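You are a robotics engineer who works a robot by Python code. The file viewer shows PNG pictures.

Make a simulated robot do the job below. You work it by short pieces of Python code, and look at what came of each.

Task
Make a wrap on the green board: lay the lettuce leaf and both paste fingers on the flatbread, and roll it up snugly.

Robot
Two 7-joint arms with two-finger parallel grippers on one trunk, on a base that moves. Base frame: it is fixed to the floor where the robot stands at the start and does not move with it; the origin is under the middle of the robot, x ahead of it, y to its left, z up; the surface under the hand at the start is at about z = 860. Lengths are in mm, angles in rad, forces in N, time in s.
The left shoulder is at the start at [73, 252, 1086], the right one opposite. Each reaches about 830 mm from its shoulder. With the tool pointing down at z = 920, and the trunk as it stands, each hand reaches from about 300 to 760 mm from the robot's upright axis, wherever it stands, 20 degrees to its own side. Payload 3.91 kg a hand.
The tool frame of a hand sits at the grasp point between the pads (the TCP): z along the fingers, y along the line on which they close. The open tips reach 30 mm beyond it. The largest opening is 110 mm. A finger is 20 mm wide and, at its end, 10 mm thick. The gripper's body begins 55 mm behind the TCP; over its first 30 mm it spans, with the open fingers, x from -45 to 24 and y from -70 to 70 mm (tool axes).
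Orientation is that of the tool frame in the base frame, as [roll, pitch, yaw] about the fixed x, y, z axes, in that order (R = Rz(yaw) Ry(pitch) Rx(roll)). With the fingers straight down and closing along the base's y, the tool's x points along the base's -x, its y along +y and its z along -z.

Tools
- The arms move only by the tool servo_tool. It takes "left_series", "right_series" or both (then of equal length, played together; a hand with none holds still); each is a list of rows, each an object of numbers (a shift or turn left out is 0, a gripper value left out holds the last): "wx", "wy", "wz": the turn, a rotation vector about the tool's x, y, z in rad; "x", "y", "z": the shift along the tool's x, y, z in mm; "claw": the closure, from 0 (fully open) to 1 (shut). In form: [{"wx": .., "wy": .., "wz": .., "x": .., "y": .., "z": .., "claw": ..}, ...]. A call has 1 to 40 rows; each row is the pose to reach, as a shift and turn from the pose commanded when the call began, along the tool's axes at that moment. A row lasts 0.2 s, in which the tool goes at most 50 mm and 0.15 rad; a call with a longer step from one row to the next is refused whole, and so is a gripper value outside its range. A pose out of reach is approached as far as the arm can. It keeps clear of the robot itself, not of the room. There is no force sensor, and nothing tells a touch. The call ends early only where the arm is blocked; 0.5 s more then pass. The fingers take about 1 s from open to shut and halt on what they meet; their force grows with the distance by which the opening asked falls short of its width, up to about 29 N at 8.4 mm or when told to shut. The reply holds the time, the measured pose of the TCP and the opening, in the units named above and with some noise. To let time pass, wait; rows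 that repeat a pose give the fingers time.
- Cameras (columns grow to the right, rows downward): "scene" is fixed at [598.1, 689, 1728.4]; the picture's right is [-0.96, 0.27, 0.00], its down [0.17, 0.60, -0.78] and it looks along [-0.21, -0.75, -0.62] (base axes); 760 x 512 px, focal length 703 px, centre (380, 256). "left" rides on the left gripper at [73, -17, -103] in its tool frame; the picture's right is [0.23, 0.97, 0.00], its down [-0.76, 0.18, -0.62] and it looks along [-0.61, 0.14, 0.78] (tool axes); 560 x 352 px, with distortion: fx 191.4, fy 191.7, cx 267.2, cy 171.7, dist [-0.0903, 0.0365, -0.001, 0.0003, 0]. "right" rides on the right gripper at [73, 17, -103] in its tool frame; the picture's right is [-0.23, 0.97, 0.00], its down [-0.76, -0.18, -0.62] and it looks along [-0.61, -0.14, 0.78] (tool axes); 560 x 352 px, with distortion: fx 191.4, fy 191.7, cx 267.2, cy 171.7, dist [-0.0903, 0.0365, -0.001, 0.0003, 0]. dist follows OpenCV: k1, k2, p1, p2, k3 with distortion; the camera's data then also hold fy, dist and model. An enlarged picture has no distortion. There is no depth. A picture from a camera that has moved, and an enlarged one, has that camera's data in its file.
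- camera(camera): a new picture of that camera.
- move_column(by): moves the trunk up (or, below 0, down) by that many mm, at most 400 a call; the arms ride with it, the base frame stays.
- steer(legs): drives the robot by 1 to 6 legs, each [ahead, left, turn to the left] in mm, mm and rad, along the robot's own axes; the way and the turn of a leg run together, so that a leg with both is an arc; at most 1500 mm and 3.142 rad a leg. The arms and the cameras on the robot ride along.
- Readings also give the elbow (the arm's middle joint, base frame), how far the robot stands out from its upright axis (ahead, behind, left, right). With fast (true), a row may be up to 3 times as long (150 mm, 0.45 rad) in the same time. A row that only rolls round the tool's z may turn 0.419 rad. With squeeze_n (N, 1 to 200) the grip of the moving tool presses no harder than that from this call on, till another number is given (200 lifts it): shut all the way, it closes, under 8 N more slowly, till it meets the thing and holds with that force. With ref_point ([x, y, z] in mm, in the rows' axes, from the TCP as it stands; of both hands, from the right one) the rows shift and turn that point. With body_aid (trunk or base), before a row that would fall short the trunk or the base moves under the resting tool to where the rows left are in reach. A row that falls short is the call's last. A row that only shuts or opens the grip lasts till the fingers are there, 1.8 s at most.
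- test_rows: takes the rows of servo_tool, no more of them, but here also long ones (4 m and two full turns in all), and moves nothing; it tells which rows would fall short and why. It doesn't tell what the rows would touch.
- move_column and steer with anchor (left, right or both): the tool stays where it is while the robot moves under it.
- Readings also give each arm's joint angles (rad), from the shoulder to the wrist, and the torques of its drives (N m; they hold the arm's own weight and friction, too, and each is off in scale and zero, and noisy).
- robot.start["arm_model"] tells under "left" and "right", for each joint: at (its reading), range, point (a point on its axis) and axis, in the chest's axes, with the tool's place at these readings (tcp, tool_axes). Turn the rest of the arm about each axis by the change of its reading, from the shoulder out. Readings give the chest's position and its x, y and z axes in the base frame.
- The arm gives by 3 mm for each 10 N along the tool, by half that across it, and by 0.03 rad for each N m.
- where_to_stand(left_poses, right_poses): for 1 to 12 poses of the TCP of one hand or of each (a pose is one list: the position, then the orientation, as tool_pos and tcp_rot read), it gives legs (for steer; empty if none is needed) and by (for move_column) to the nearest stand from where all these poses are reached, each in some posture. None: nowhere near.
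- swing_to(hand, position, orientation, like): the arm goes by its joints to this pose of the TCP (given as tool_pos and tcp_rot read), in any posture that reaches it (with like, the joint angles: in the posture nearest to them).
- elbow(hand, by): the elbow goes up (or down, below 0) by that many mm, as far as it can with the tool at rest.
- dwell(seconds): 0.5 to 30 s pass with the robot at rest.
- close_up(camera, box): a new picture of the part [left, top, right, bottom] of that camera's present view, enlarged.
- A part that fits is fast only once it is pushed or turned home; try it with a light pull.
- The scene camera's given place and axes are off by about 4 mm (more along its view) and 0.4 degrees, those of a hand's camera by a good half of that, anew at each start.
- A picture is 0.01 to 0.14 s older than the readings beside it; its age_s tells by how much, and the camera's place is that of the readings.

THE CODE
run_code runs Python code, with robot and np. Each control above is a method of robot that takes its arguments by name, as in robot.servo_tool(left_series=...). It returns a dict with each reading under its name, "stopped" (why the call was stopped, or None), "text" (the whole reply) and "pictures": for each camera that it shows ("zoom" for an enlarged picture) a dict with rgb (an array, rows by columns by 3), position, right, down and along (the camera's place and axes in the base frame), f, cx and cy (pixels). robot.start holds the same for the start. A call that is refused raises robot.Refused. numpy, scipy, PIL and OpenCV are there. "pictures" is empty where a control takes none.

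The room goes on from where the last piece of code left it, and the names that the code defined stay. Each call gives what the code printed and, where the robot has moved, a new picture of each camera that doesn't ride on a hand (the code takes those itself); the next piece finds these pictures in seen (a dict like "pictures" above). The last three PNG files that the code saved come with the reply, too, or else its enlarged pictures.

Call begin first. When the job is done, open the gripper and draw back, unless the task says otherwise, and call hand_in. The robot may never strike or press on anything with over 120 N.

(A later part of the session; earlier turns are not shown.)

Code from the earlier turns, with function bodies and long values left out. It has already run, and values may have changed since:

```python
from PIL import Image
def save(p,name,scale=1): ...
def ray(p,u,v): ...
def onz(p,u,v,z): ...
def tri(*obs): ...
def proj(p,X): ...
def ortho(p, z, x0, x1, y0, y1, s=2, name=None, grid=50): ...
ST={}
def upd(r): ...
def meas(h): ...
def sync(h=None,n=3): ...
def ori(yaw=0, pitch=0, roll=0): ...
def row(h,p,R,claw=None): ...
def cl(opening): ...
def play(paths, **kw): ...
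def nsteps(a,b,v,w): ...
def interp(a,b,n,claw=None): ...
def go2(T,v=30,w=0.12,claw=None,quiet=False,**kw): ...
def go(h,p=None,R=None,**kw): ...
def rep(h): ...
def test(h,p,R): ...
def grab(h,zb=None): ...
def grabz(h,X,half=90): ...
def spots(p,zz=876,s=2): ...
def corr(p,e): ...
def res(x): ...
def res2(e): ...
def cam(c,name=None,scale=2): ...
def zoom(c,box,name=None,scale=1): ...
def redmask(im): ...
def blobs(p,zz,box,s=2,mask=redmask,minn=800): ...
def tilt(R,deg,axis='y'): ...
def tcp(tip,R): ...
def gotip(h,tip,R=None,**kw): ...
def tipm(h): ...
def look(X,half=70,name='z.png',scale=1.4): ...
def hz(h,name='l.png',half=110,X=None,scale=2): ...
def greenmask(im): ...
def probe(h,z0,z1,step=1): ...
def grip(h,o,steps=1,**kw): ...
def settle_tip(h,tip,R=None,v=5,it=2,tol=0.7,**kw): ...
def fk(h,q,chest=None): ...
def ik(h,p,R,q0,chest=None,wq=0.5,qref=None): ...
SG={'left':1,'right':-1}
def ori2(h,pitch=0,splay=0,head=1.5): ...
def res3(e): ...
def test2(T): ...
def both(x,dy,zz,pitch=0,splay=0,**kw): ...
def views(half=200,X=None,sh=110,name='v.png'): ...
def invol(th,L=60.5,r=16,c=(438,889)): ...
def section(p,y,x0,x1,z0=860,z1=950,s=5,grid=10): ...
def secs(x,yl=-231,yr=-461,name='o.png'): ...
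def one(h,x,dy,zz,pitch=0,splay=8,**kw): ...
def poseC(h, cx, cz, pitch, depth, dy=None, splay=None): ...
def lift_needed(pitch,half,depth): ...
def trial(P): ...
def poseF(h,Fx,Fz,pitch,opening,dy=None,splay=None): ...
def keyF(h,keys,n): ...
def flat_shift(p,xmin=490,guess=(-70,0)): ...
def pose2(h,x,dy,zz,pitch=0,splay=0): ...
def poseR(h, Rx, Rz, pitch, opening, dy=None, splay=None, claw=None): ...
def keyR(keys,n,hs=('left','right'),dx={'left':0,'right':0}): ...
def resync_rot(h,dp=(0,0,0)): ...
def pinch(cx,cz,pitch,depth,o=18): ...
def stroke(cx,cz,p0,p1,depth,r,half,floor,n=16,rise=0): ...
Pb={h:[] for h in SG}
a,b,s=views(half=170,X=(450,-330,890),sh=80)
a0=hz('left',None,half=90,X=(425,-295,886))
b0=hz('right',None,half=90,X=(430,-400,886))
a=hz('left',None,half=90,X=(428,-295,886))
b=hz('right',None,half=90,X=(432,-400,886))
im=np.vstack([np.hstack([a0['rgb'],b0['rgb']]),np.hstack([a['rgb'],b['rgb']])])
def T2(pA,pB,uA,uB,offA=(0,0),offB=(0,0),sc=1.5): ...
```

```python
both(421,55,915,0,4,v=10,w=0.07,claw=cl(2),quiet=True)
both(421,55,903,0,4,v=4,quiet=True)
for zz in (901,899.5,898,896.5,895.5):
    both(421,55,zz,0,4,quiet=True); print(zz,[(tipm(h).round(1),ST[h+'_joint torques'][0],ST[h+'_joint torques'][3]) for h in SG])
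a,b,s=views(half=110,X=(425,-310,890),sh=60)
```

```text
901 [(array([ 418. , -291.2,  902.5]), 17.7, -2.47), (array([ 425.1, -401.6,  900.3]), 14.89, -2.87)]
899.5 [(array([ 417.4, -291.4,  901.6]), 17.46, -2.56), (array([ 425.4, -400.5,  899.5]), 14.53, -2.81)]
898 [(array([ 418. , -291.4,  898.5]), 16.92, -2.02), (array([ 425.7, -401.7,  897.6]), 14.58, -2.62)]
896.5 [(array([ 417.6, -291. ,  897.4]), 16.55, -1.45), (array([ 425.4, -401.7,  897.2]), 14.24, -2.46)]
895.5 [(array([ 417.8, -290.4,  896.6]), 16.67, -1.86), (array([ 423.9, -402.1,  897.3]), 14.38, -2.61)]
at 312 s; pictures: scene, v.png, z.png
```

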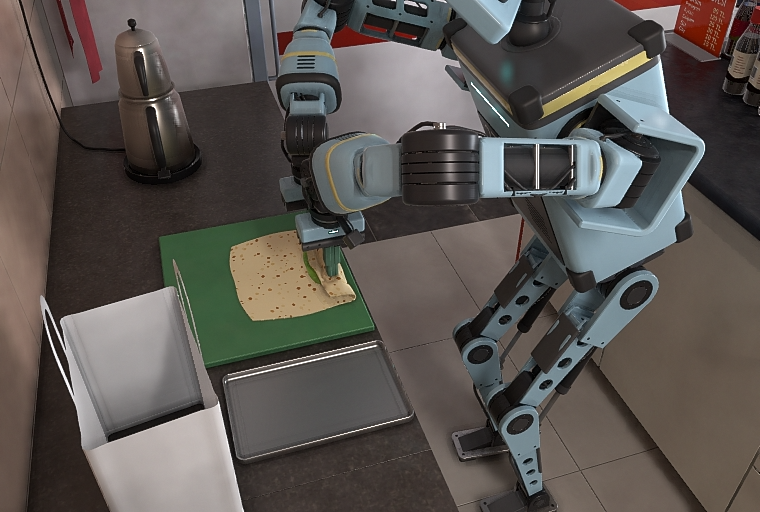

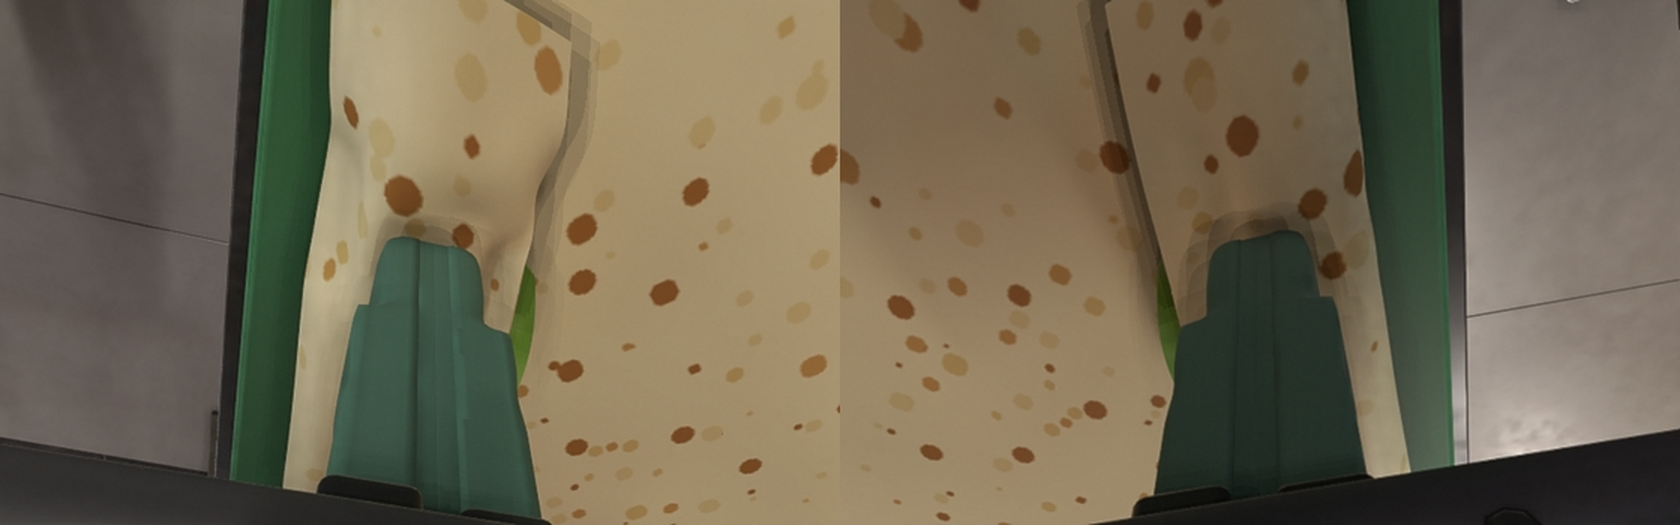

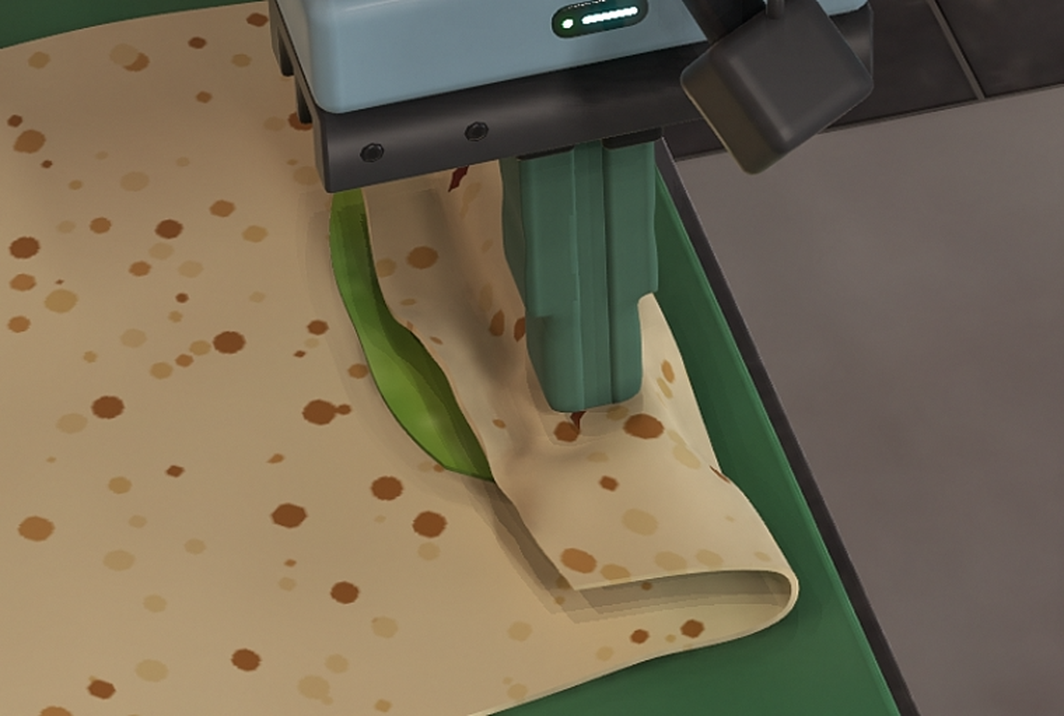

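```python
both(401,55,895,0,4,v=2)
a,b,s=views(half=110,X=(425,-310,890),sh=60,name='v0.png')
both(401,55,915,0,4,v=5,quiet=True)
def survey(x,dy=70,fx=55,half=90,name='v.png'):
    both(x+5,dy+5,935,0,4,v=12,w=0.08,claw=cl(80),quiet=True,squeeze_n=30)
    a0=hz('left',None,half=half,X=(x-3,-295,886)); b0=hz('right',None,half=half,X=(x+3,-400,886))
    both(x+fx,dy,918,33,4,v=12,w=0.08,quiet=True)
    a=hz('left',None,half=half,X=(x-3,-295,886)); b=hz('right',None,half=half,X=(x+3,-400,886))
    im=np.vstack([np.hstack([a0['rgb'],b0['rgb']]),np.hstack([a['rgb'],b['rgb']])]); Image.fromarray(im).resize((1680,1056),Image.LANCZOS).save(name)
    return a0,b0,a,b
a0,b0,a,b=survey(415)
s=look((425,-320,888),60)
```

```text
left pos [ 398.3 -288.9  928.6] err [0.29 0.01 3.67] rot err [-0.56 -0.46 -0.21] open 0.0
right pos [ 403.2 -403.   926.8] err [-0.79  0.09  1.87] rot err [-0.15 -0.27  0.01] open 0.0
at 319 s; pictures: scene, v0.png, v.png, z.png
```

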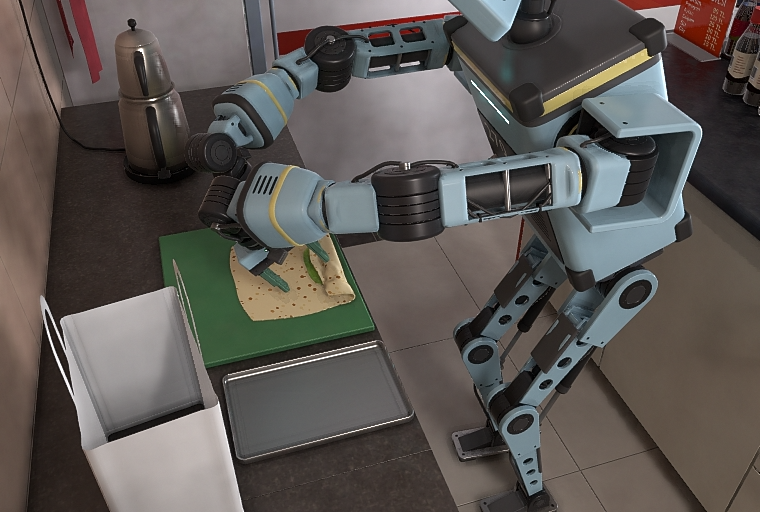

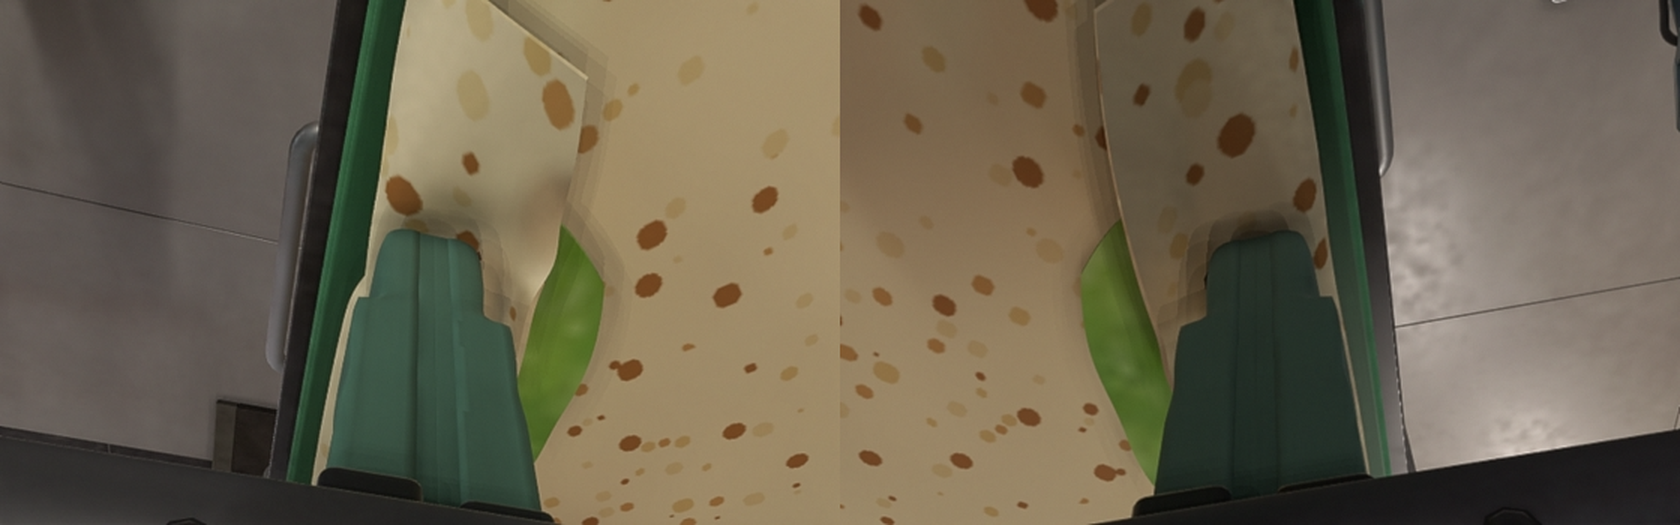

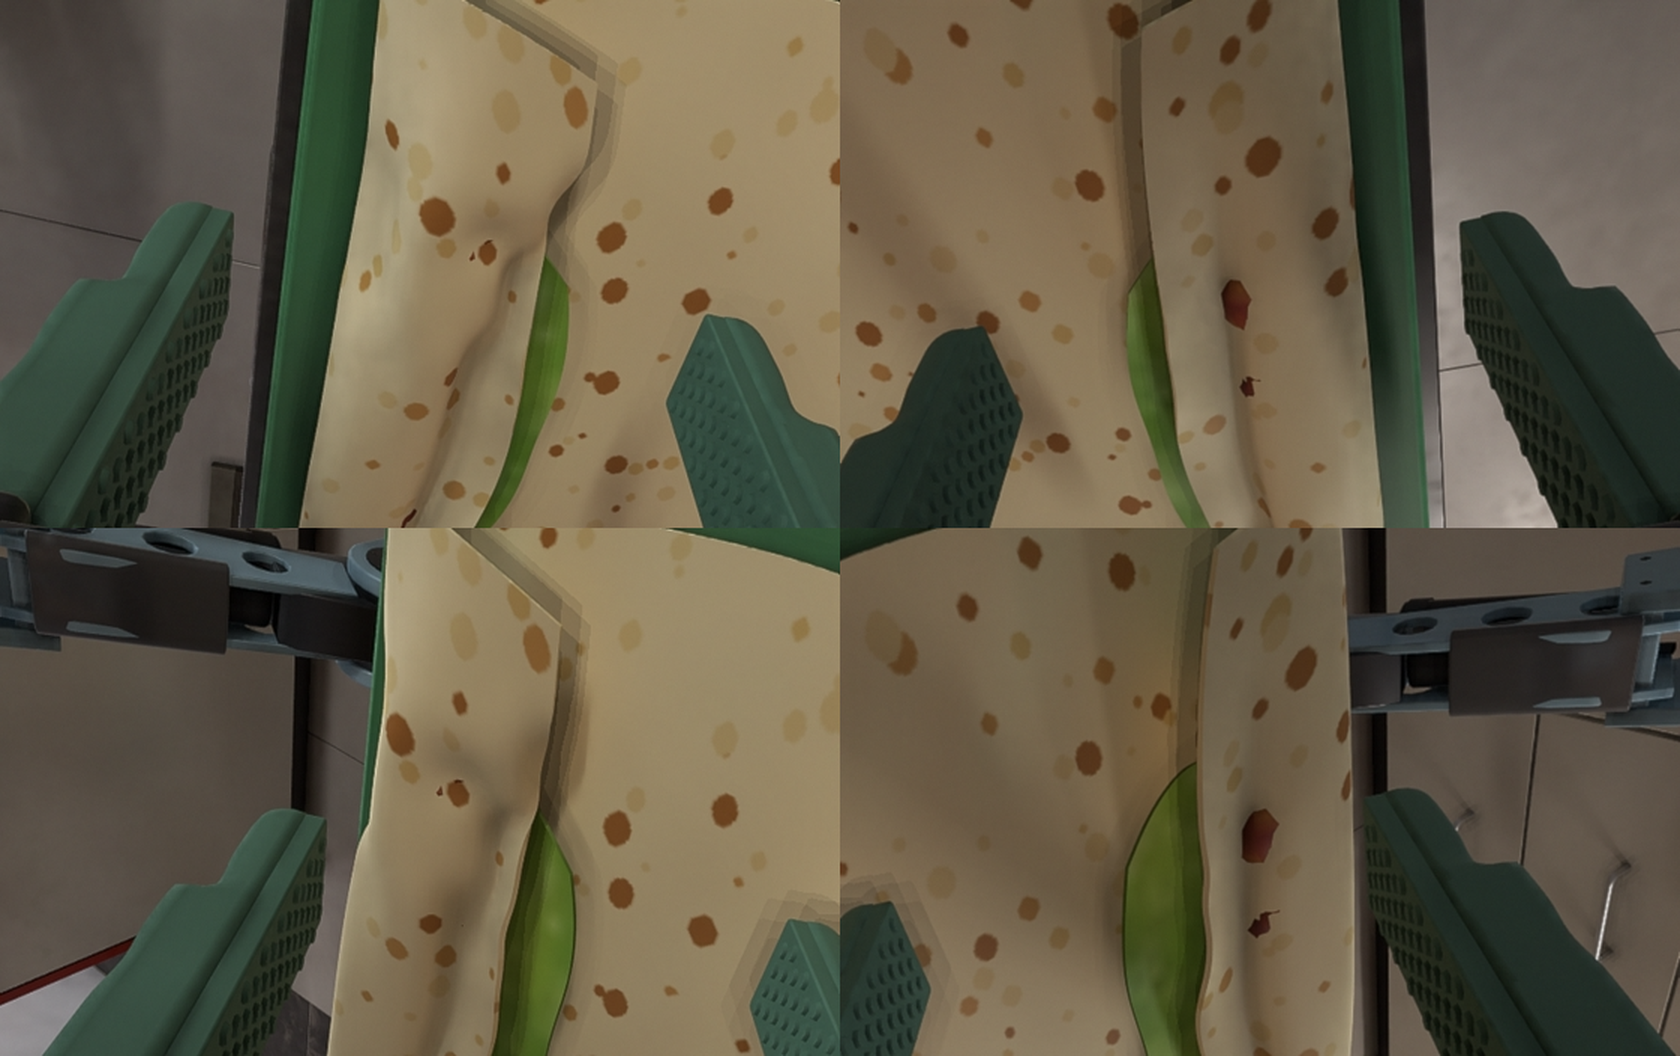

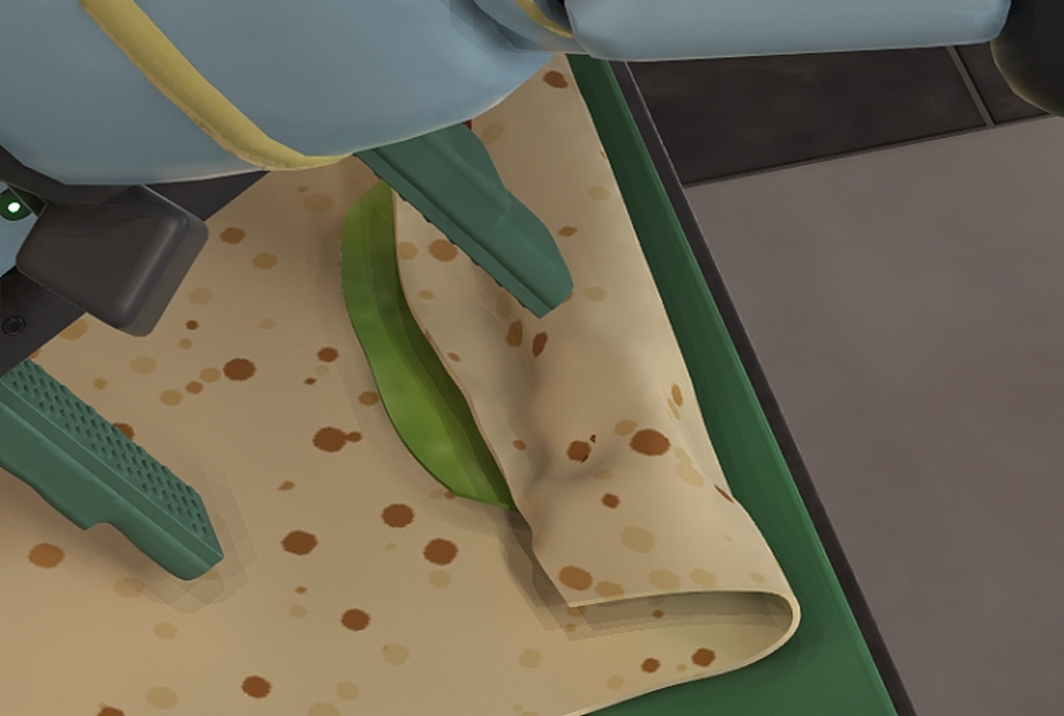

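```python
for n,u1,u2 in [('edge spot',(512,296),(499,858)),('poke',(487,252),(458,793)),('s',(451,377),(430,923)),('s',(454,397),(446,956)),('s',(415,411),(396,947)),('big',(437,216),(400,734)),('s',(503,173),(460,703)),('tail',(510,400),(492,973)),('flat',(614,290),(621,892))]:
    print('L',n,T2(a0,a,u1,u2,(0,0),(0,528)))
for n,u1,u2 in [('poke',(1236,303),(1260,835)),('zig',(1249,385),(1262,923)),('tail',(1213,424),(1226,979)),('s',(1263,156),(1301,667)),('s',(1223,185),(1260,709)),('s',(1325,223),(1343,725)),('tail',(1202,244),(1235,778)),('flat',(1029,301),(1028,908)),('flat',(1089,185),(1088,758))]:
    print('R',n,T2(b0,b,u1,u2,(840,0),(840,528)))
Image.fromarray(np.hstack([ortho(a0,886,370,480,-400,-230,4.5,grid=10),ortho(b0,883,370,480,-460,-290,4.5,grid=10)])).save('o.png')
```

```text
L edge spot (array([ 433.6, -297.5,  886.1]), [0.8, 0.8])
L poke (array([ 423.3, -283.8,  892.6]), [0.8, 0.8])
L s (array([ 423.9, -318.9,  894.8]), [0.7, 0.7])
L s (array([ 427.3, -329.7,  889.6]), [1.0, 1.0])
L s (array([ 417.3, -329.6,  897.9]), [0.6, 0.6])
L big (array([ 409.8, -275.1,  898.3]), [0.7, 0.7])
L s (array([ 421.1, -263.8,  894.8]), [0.7, 0.7])
L tail (array([ 441.7, -325.9,  890. ]), [0.6, 0.6])
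L flat (array([ 460.9, -295.8,  874.5]), [0.7, 0.7])
R poke (array([ 424.1, -397.2,  894. ]), [0.6, 0.6])
R zig (array([ 424.8, -372.4,  892.5]), [0.6, 0.6])
R tail (array([ 436.2, -359.8,  890.1]), [0.5, 0.5])
R s (array([ 413.1, -432.2,  898.7]), [0.5, 0.5])
R s (array([ 422.1, -426.2,  895.5]), [0.6, 0.6])
R s (array([ 402.4, -416.1,  899.3]), [0.4, 0.4])
R tail (array([ 429. , -413.1,  893.5]), [0.5, 0.5])
R flat (array([ 477. , -396. ,  874.7]), [0.5, 0.5])
R flat (array([ 453.5, -422.8,  874.8]), [0.5, 0.5])
at 319 s; pictures: o.png
```

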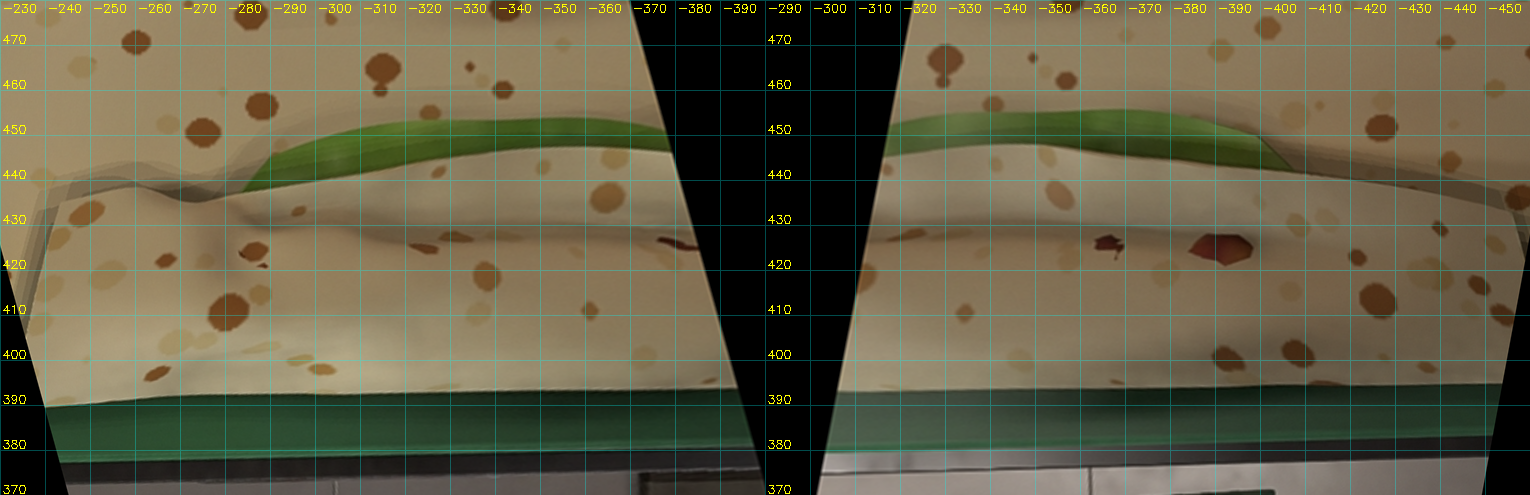

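```python
HEAD=1.0
go2({'left':pose2('left',420,40,925,0,8),'right':pose2('right',430,110,935,0,8)},v=12,w=0.08,claw={'left':cl(52),'right':cl(80)},quiet=True)
def wipe(spec,cx,f0,o0=52,hold=False,zb=877.5,oend=32,pend=15):
    # spec {hand:dy}
    P={}
    for h,dy in spec.items():
        c=cx[h] if isinstance(cx,dict) else cx; f=f0[h] if isinstance(f0,dict) else f0
        keys=[(f,915,0,o0,dy,8),(f,896,0,o0,dy,8),(f-1,887,0,o0-1,dy,8),(c+22,880,0,46,dy,8),(c+17,zb+0.3,4,39,dy,8),(c+12.5,zb+2,pend,oend,dy,8)]
        K=np.array(keys,float); P[h]=[poseF(h,*[np.interp(u,np.arange(len(K)),K[:,j]) for j in range(6)]) for u in np.linspace(0,5,21)]
    go2({h:P[h][0][:2] for h in P},v=12,w=0.08,claw=cl(o0),quiet=True)
    play(P,squeeze_n=4); upd(robot.dwell(seconds=0.5))
    for h in P: rep(h)
def unwipe(spec,cx):
    P={}
    for h,dy in spec.items():
        c=cx[h] if isinstance(cx,dict) else cx
        K=np.array([(c+12.5,879.5,15,32,dy,8),(c+24,881,8,50,dy,8),(c+27,890,0,54,dy,8),(c+27,918,0,54,dy,8)],float)
        P[h]=[poseF(h,*[np.interp(u,np.arange(len(K)),K[:,j]) for j in range(6)]) for u in np.linspace(0,3,13)[1:]]
    play(P)
wipe({'left':-3},411.5,438)
a,b,s=views(half=110,X=(425,-330,890),sh=60,name='v0.png')
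unwipe({'left':-3},411.5)
one('left',420,60,935,0,4,v=15,claw=cl(80),quiet=True)
a0,b0,a,b=survey(415)
```

```text
left pos [ 415.6 -344.4  913.6] err [-0.61  0.29  1.26] rot err [-0.41  0.05 -0.05] open 35.2
at 337 s; pictures: scene, v0.png, z.png, v.png
```

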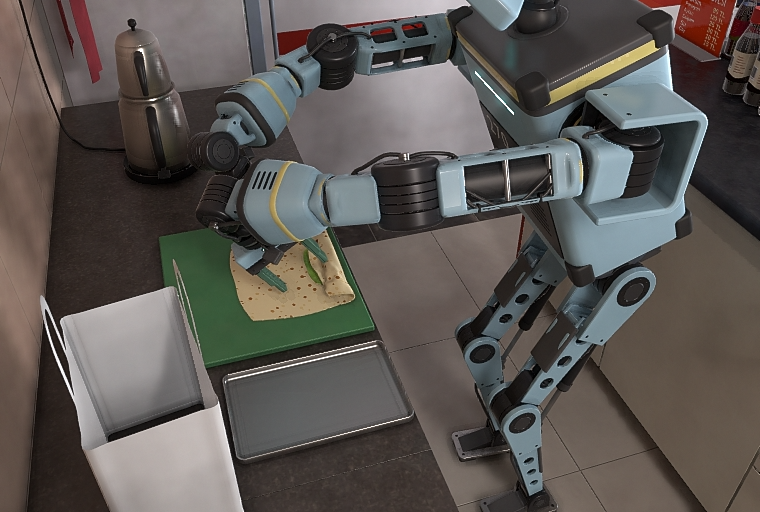

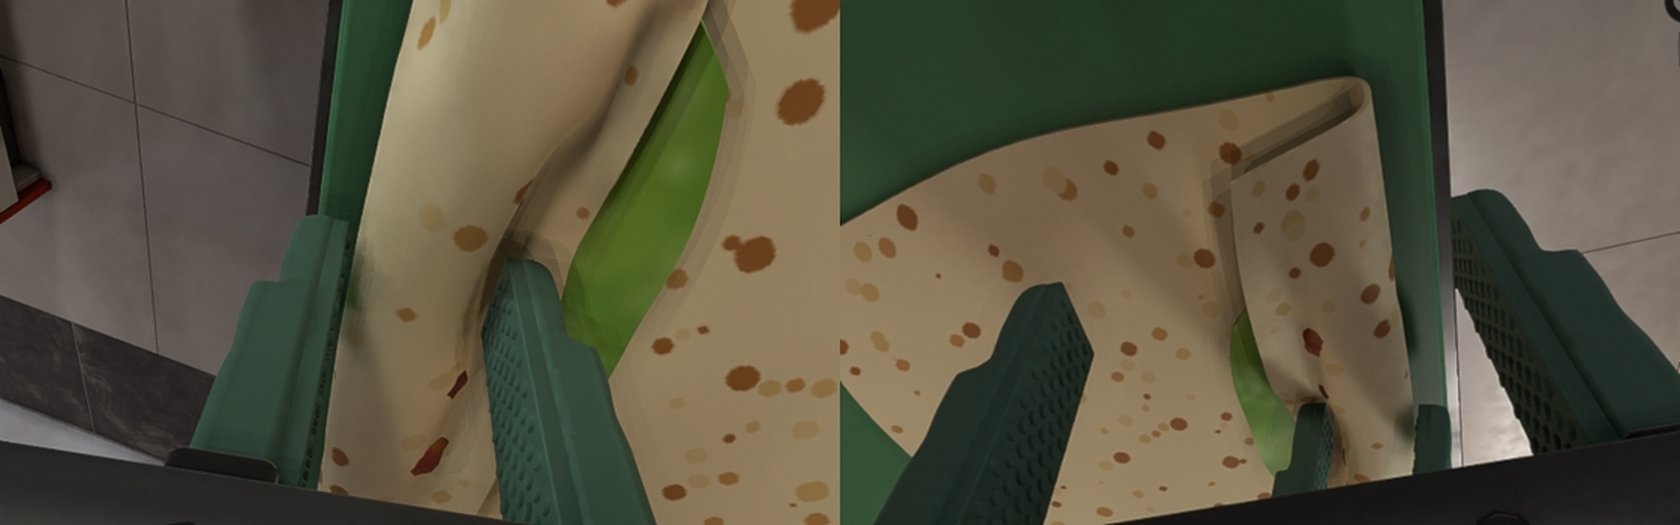

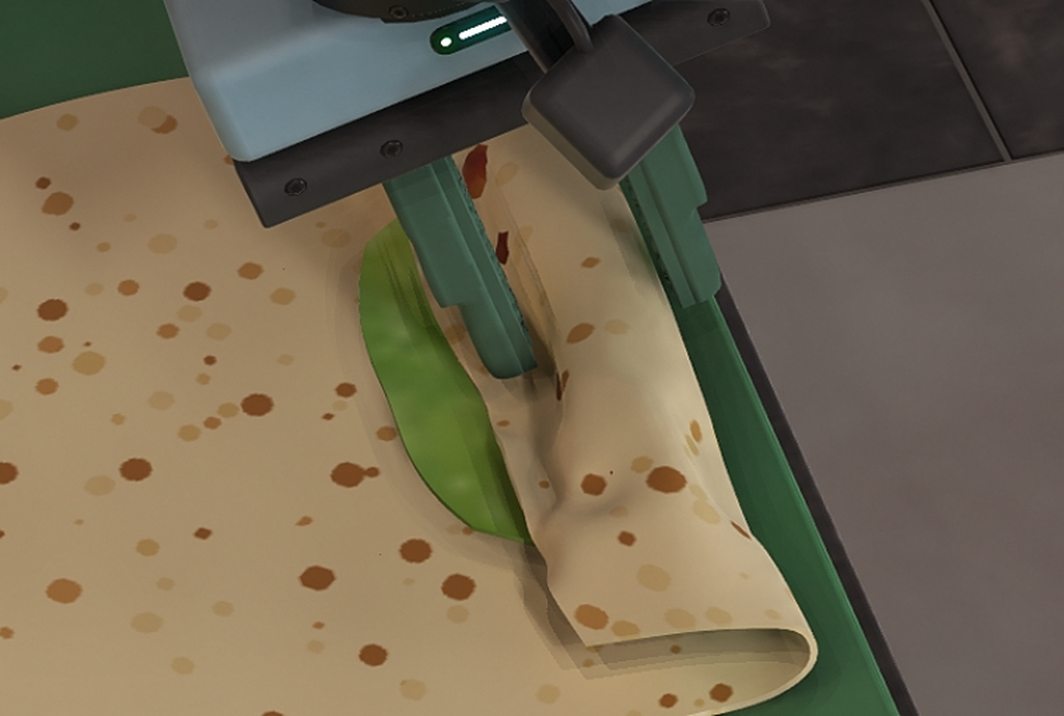

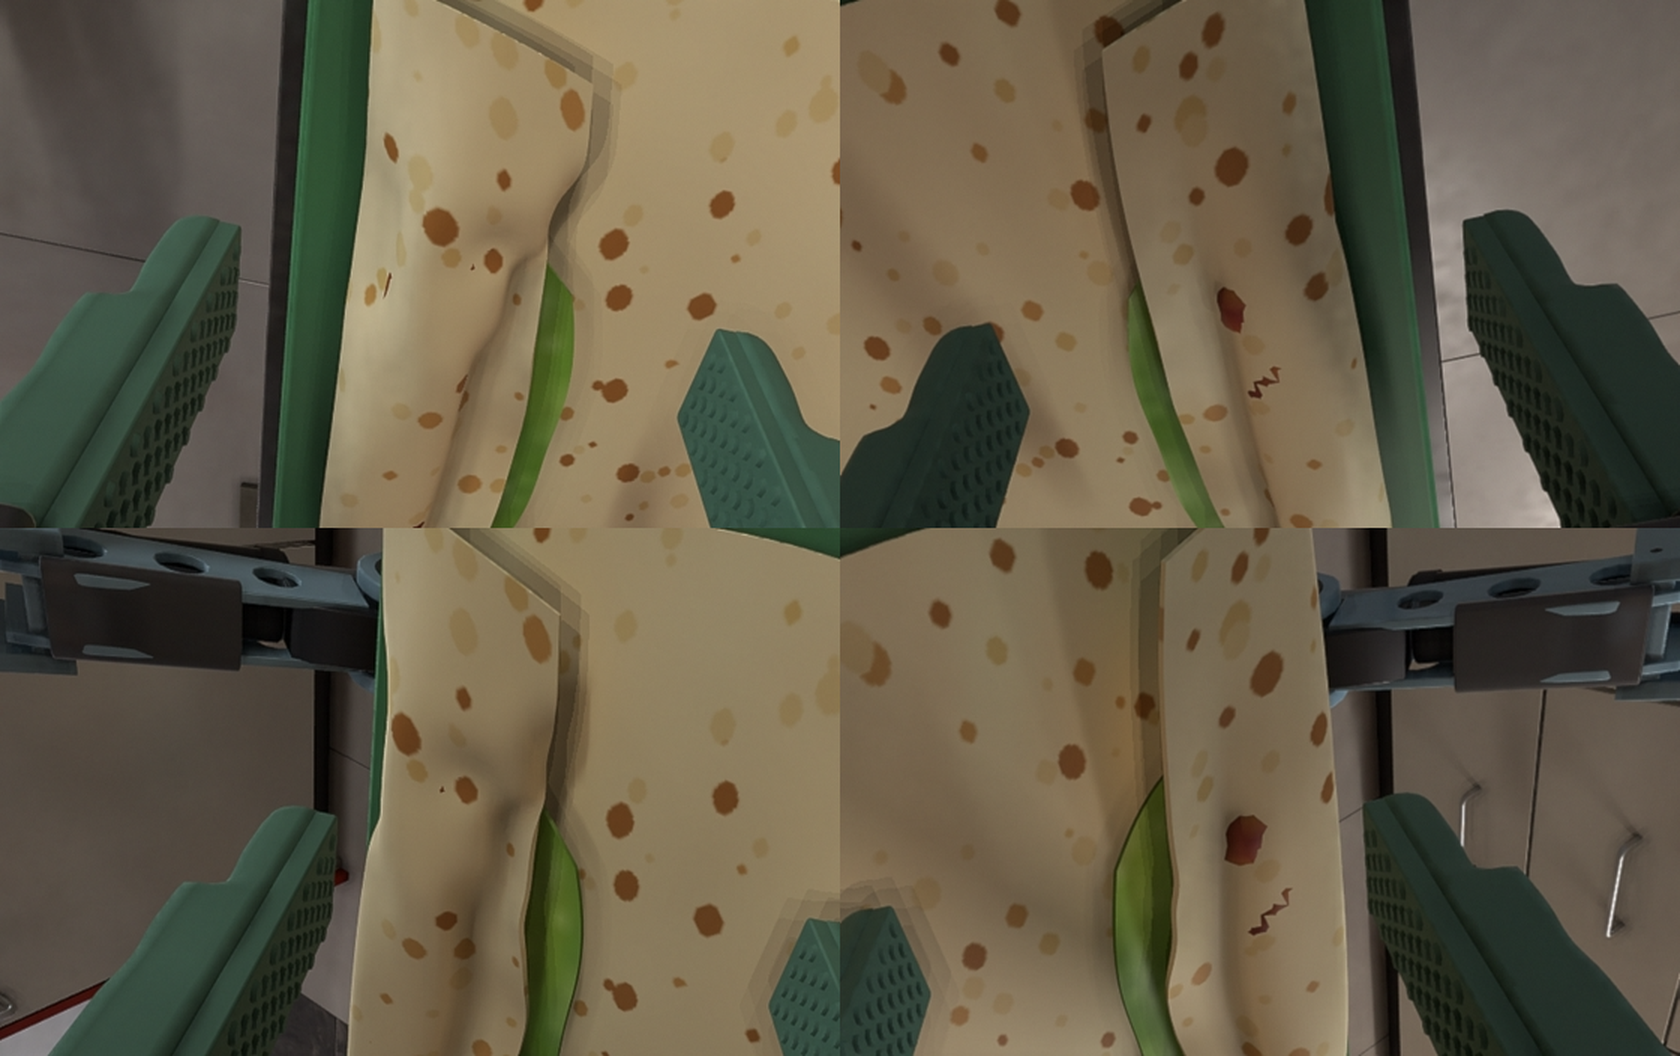

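```python
DY=52;SPL=5
def roll_path(c0,phis,zF,opening=32,R=14.3,cz=885,reff=13.3,phi0=75,rise=1.5,dc={'left':0,'right':0}):
    P={h:[] for h in SG}
    for ph in phis:
        th=np.radians(ph-phi0)/1.05; p=np.radians(ph)
        Rx=c0+reff*th-R*np.sin(p); Rz=cz+rise*np.sin(th)**2-R*np.cos(p)
        zf=zF(ph) if callable(zF) else zF
        pt=np.degrees(np.arcsin((Rz-zf)/opening))
        for h in SG:
            q=poseR(h,Rx+dc[h],Rz,pt,opening); P[h].append((q[0],q[1],None))
    return P
zF=lambda ph: np.interp(ph,[75,100,140,200],[887.5,883,884,885])
P=roll_path(413,np.arange(75,201,5),zF)
print(trial(P))
both(411,DY,915,-8,SPL,v=12,w=0.08,claw=cl(44),quiet=True)
play(keyR([(389,912,-8,44),(389,890,-8,44),(389.5,881.5,-9,44)],10))
play(keyR([(389.5,881.5,-9,44),(399.2,881.3,-11,32)],3),squeeze_n=4)
upd(robot.dwell(seconds=0.5))
for h in SG: rep(h)
a,b,s=views(half=90,X=(425,-310,890),sh=50,name='v0.png')
play({h:P[h][1:10] for h in SG})
for h in SG: rep(h)
a,b,s=views(half=90,X=(425,-310,890),sh=50)
```

```text
every row is in reach
left pos [ 407.9 -291.8  914.4] err [-0.35 -0.31  0.71] rot err [-0.19  0.23 -0.22] open 31.7
right pos [ 410.7 -400.8  912.8] err [ 0.54 -0.09 -0.89] rot err [-0.15  0.06 -0.01] open 31.8
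left pos [ 434.2 -292.   918.2] err [ 0.56 -0.77  1.44] rot err [-0.27  0.12 -0.11] open 31.6
right pos [ 436.1 -401.   916.4] err [ 0.55 -0.54 -0.36] rot err [ 0.03 -0.16 -0.31] open 31.8
at 347 s; pictures: scene, v0.png, v.png, z.png
```

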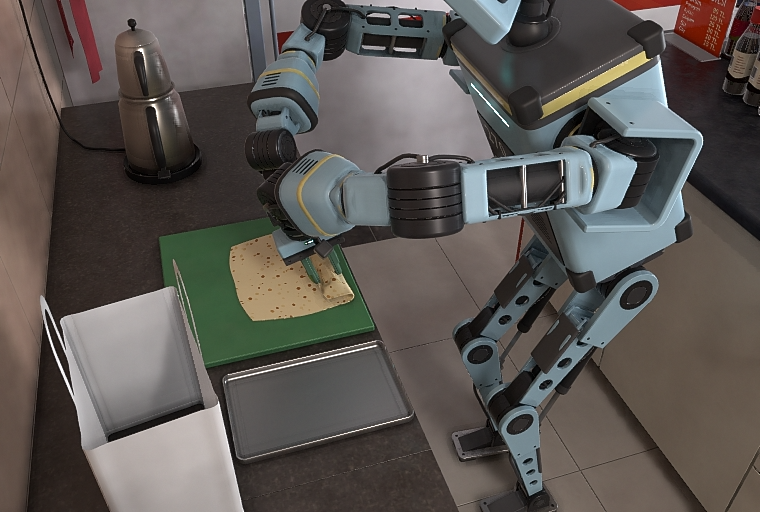

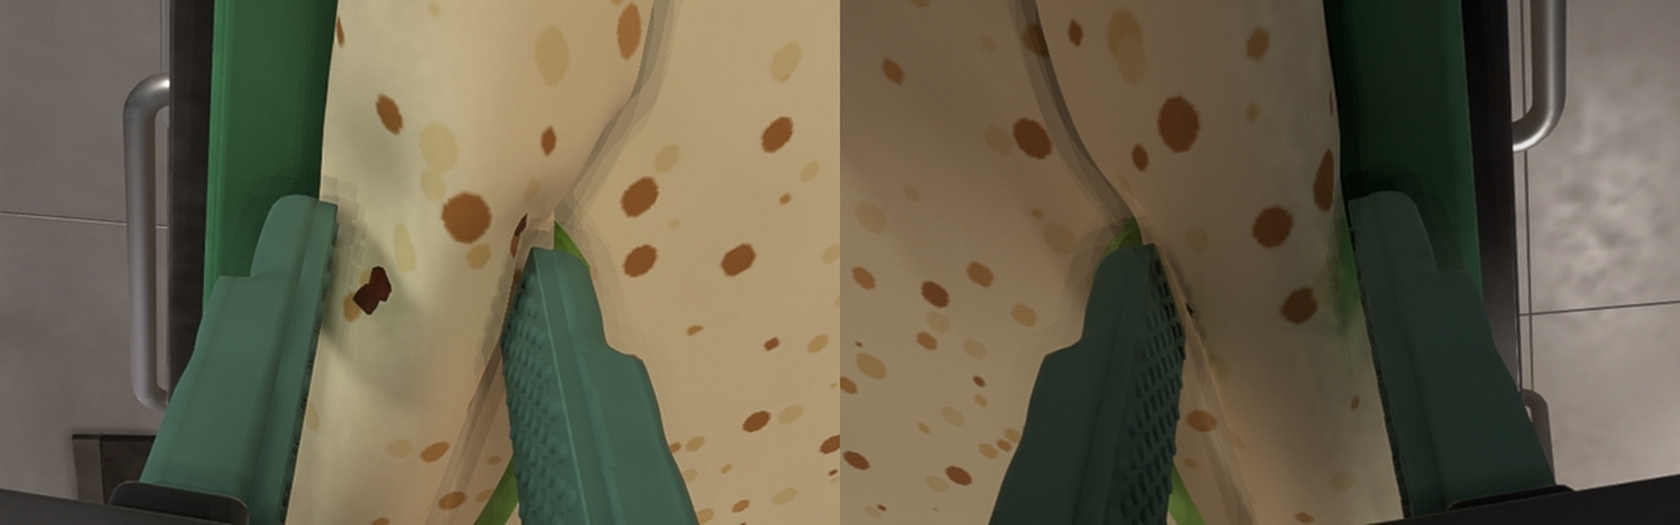

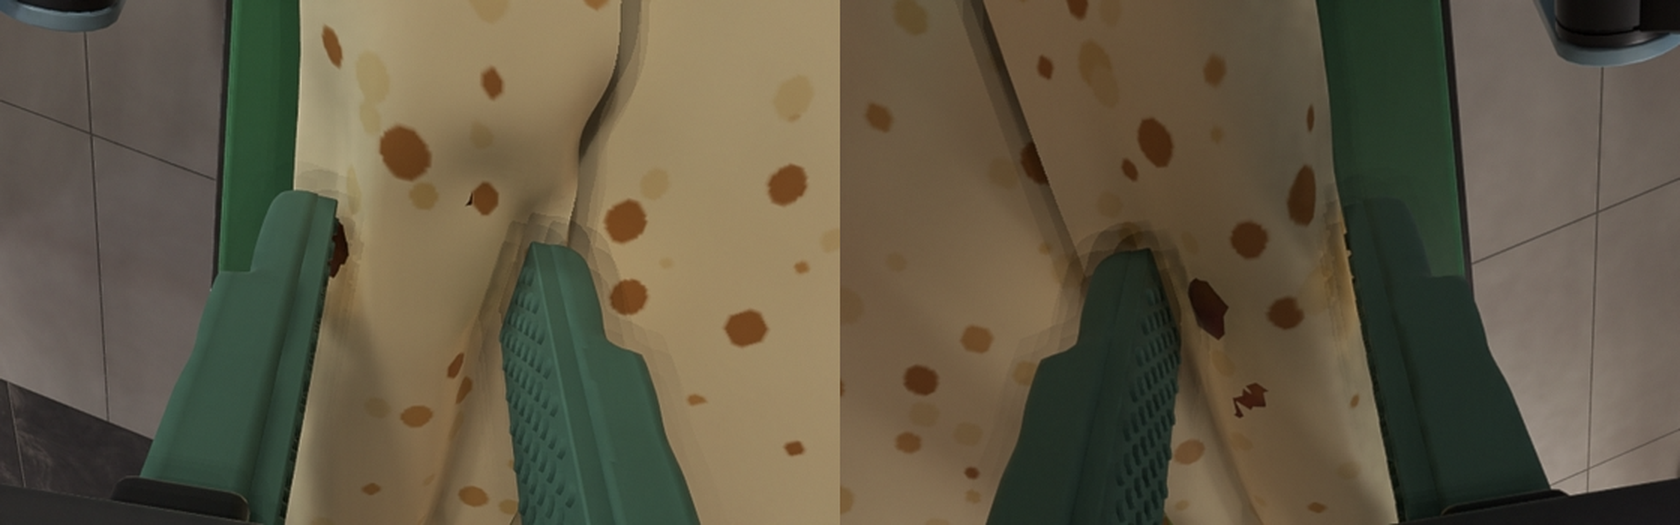

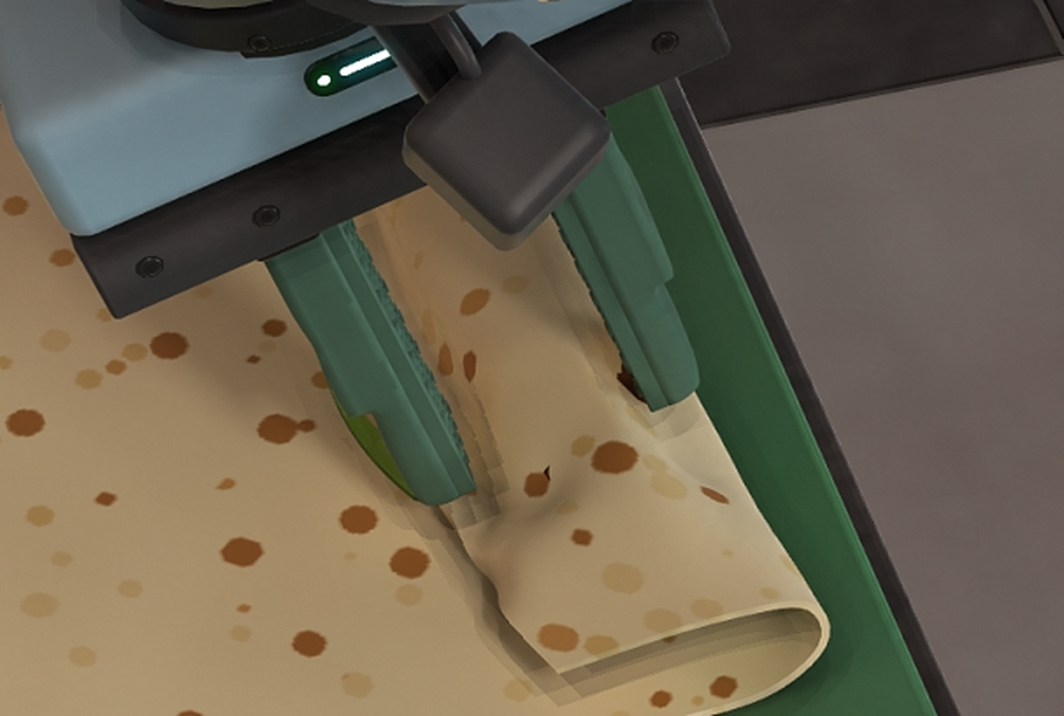

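```python
def TS(us,ul,p=None,off=0): return tri((s,us[0]/1.4,us[1]/1.4),(a if p is None else p,(ul[0]-off)/1.5,ul[1]/1.5))
for n,us,ul in [('big',(614,457),(405,153)),('poke',(536,484),(485,198)),('s',(582,537),(491,83)),('rear',(714,495),(332,47)),('s',(470,367),(456,365)),('s',(445,358),(465,389)),('s',(475,301),(416,415)),('rearpoke',(628,383),(340,247)),('flat',(358,519),(629,297))]:
    print(n,TS(us,ul))
for h in SG:
    p,R=meas(h); t=tipm(h); sgn=1 if R[0,1]>0 else -1
    print(h,'rear',t-sgn*16*R[:,1],'front',t+sgn*16*R[:,1])
print(flat_shift(look((500,-330,880),100,None)))
```

```text
big (array([ 419.6, -270. ,  900.2]), [0.2, 0.2])
poke (array([ 432. , -277.3,  891.1]), [0.3, 0.3])
s (array([ 428.1, -258.5,  893.8]), [0.3, 0.3])
rear (array([ 404.4, -261. ,  895.4]), [0.1, 0.1])
s (array([ 436.2, -312.4,  890.3]), [0.2, 0.2])
s (array([ 439.2, -320.3,  886.8]), [0.2, 0.2])
s (array([ 432.7, -322. ,  896.9]), [0.3, 0.3])
rearpoke (array([ 412.2, -291.4,  897.9]), [0.2, 0.2])
flat (array([ 461.1, -294. ,  876.2]), [0.2, 0.2])
left rear [ 410.17 -295.1   894.35] front [ 440.75 -294.67  884.94]
right rear [ 412.11 -398.66  892.42] front [ 442.74 -398.29  883.16]
(14, array([-77.6,  -3.5]), np.float64(1.58))
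at 347 s; pictures: 627_zoom.png
```

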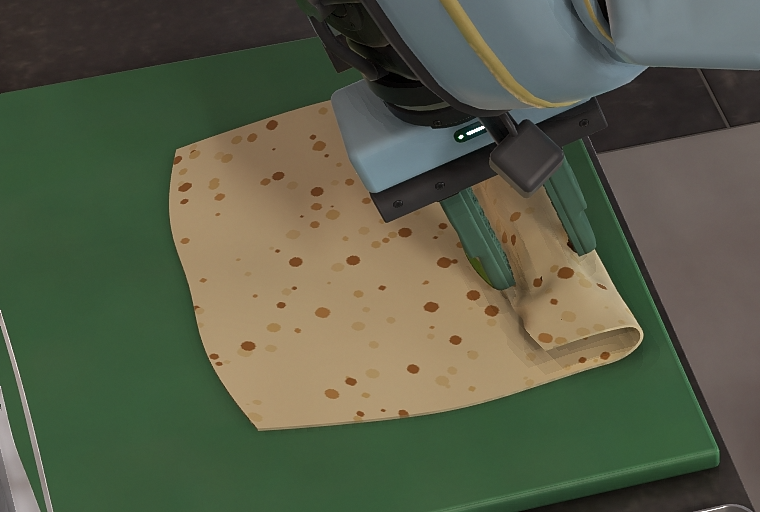

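```python
def roll2(c0,ph0,phis,op,zF=883.5,R=11.7,cz=885.5,reff=13.3,dc={'left':0,'right':0},dz={'left':-0.7,'right':0.3}):
    P={h:[] for h in SG}
    for ph in phis:
        p=np.radians(ph); Rx=c0+reff*np.radians(ph-ph0)-R*np.sin(p); Rz=cz-R*np.cos(p)
        o=op(ph) if callable(op) else op
        pt=np.degrees(np.arcsin((Rz-zF)/o))
        for h in SG: P[h].append(poseR(h,Rx+dc[h],Rz+dz[h],pt,o))
    return P
P=roll2(419.5,130,np.arange(130,166,4),lambda ph:28 if ph<146 else 24.5)
play(P)
for h in SG: rep(h)
a,b,s=views(half=90,X=(430,-310,890),sh=50)
```

```text
left pos [ 449.5 -290.7  915.4] err [0.79 0.41 0.8 ] rot err [-0.37  0.06 -0.13] open 24.6
right pos [ 451.  -400.3  915.7] err [0.38 0.03 0.1 ] rot err [ 0.02  0.08 -0.21] open 25.4
at 349 s; pictures: scene, v.png, z.png
```

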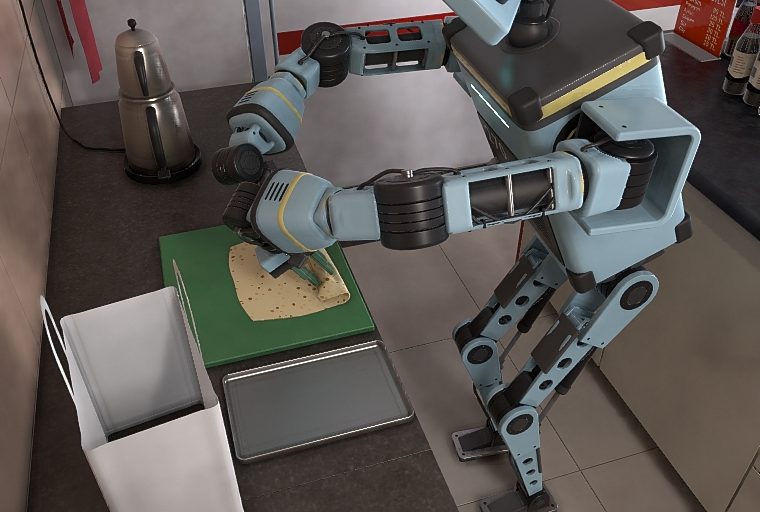

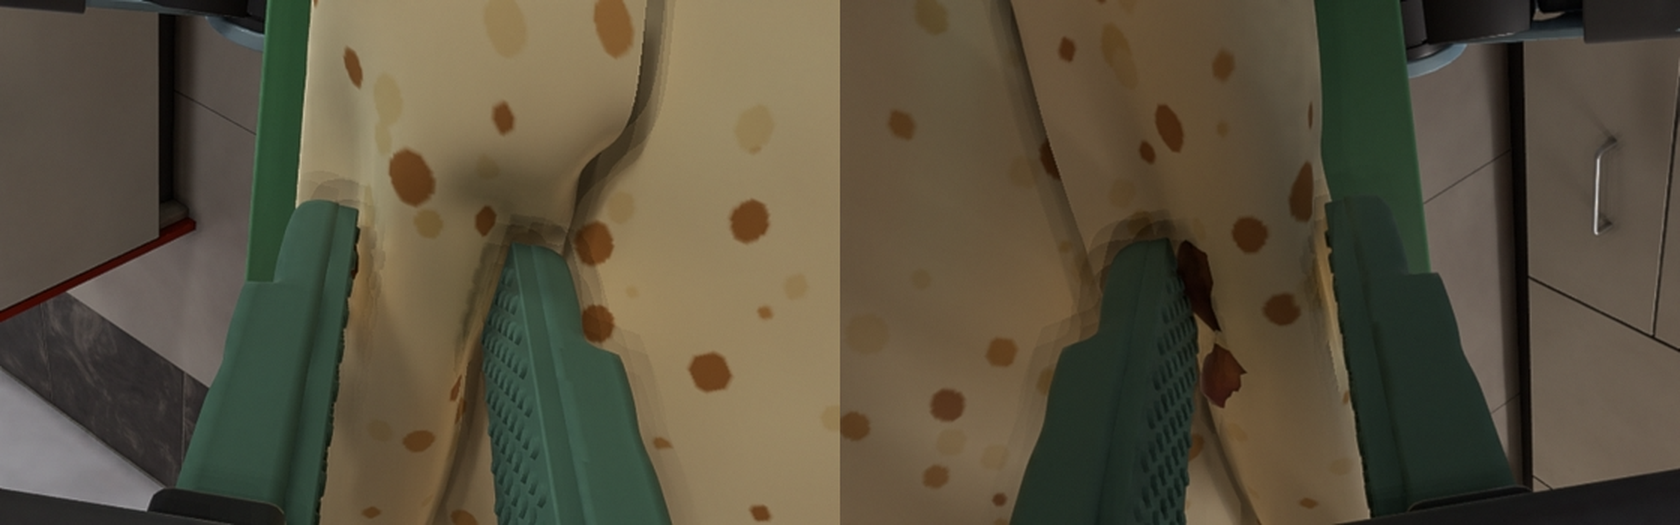

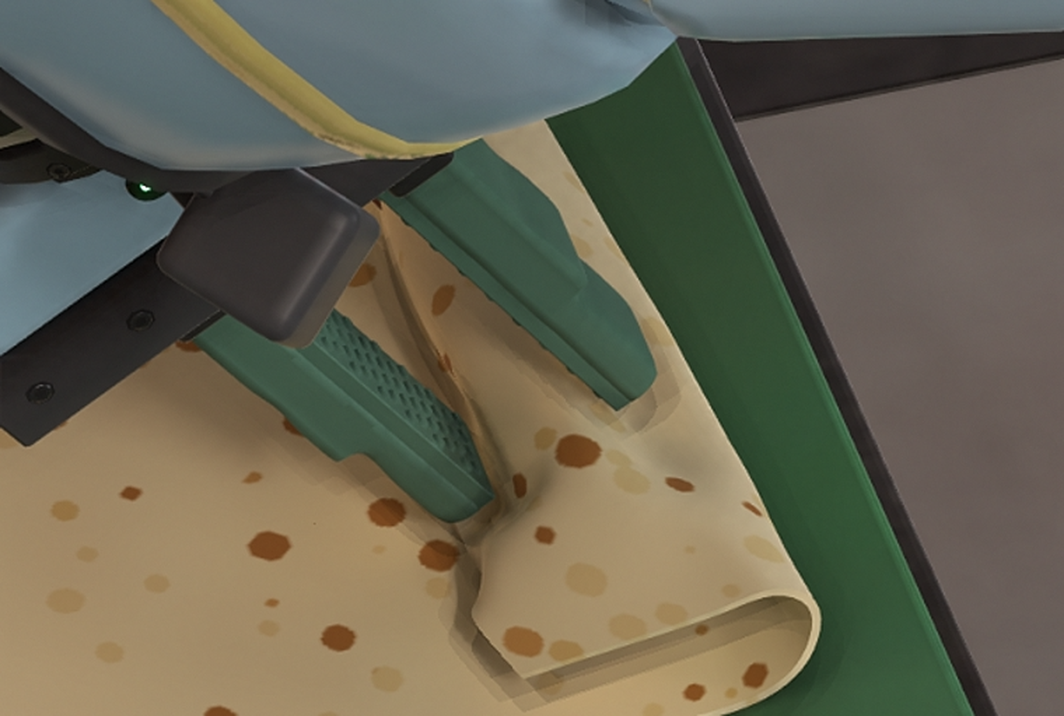

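```python
for n,us,ul in [('big',(578,451),(411,177)),('poke',(520,485),(486,220)),('s',(545,535),(503,117)),('rear',(679,485),(353,67)),('s',(445,362),(456,389)),('s',(443,299),(418,440)),('corner',(523,641),(613,27)),('tail',(364,275),(462,520)),('flat',(387,512),(598,322))]:
    print(n,TS(us,ul))
for h in SG:
    p,R=meas(h); t=tipm(h); sgn=1 if R[0,1]>0 else -1; o=ST[h+'_opening']/2
    print(h,'rear',t-sgn*o*R[:,1],'front',t+sgn*o*R[:,1])
ps,pa,pb=secs(430)
s2=look((500,-330,880),100,'z.png'); print(flat_shift(s2))
```

```text
big (array([ 431.4, -272.7,  900.6]), [0.6, 0.6])
poke (array([ 440.7, -279.6,  889.6]), [0.6, 0.6])
s (array([ 440.3, -260.5,  894.3]), [0.4, 0.4])
rear (array([ 416.1, -263.1,  897.3]), [0.4, 0.4])
s (array([ 446.7, -311.6,  892.9]), [0.5, 0.5])
s (array([ 443.4, -327.3,  894. ]), [0.4, 0.4])
corner (array([ 447.8, -246.4,  884.4]), [0.4, 0.4])
tail (array([ 448.4, -385.3,  855.8]), [0.0, 0.0])
flat (array([ 461.9, -294.3,  876.8]), [0.5, 0.5])
left rear [ 423.13 -293.84  896.8 ] front [ 443.88 -293.6   883.6 ]
right rear [ 424.2  -398.05  897.31] front [ 445.63 -397.75  883.67]
(7, array([-77. ,  -4.1]), np.float64(2.03))
at 349 s; pictures: o.png, z.png
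```

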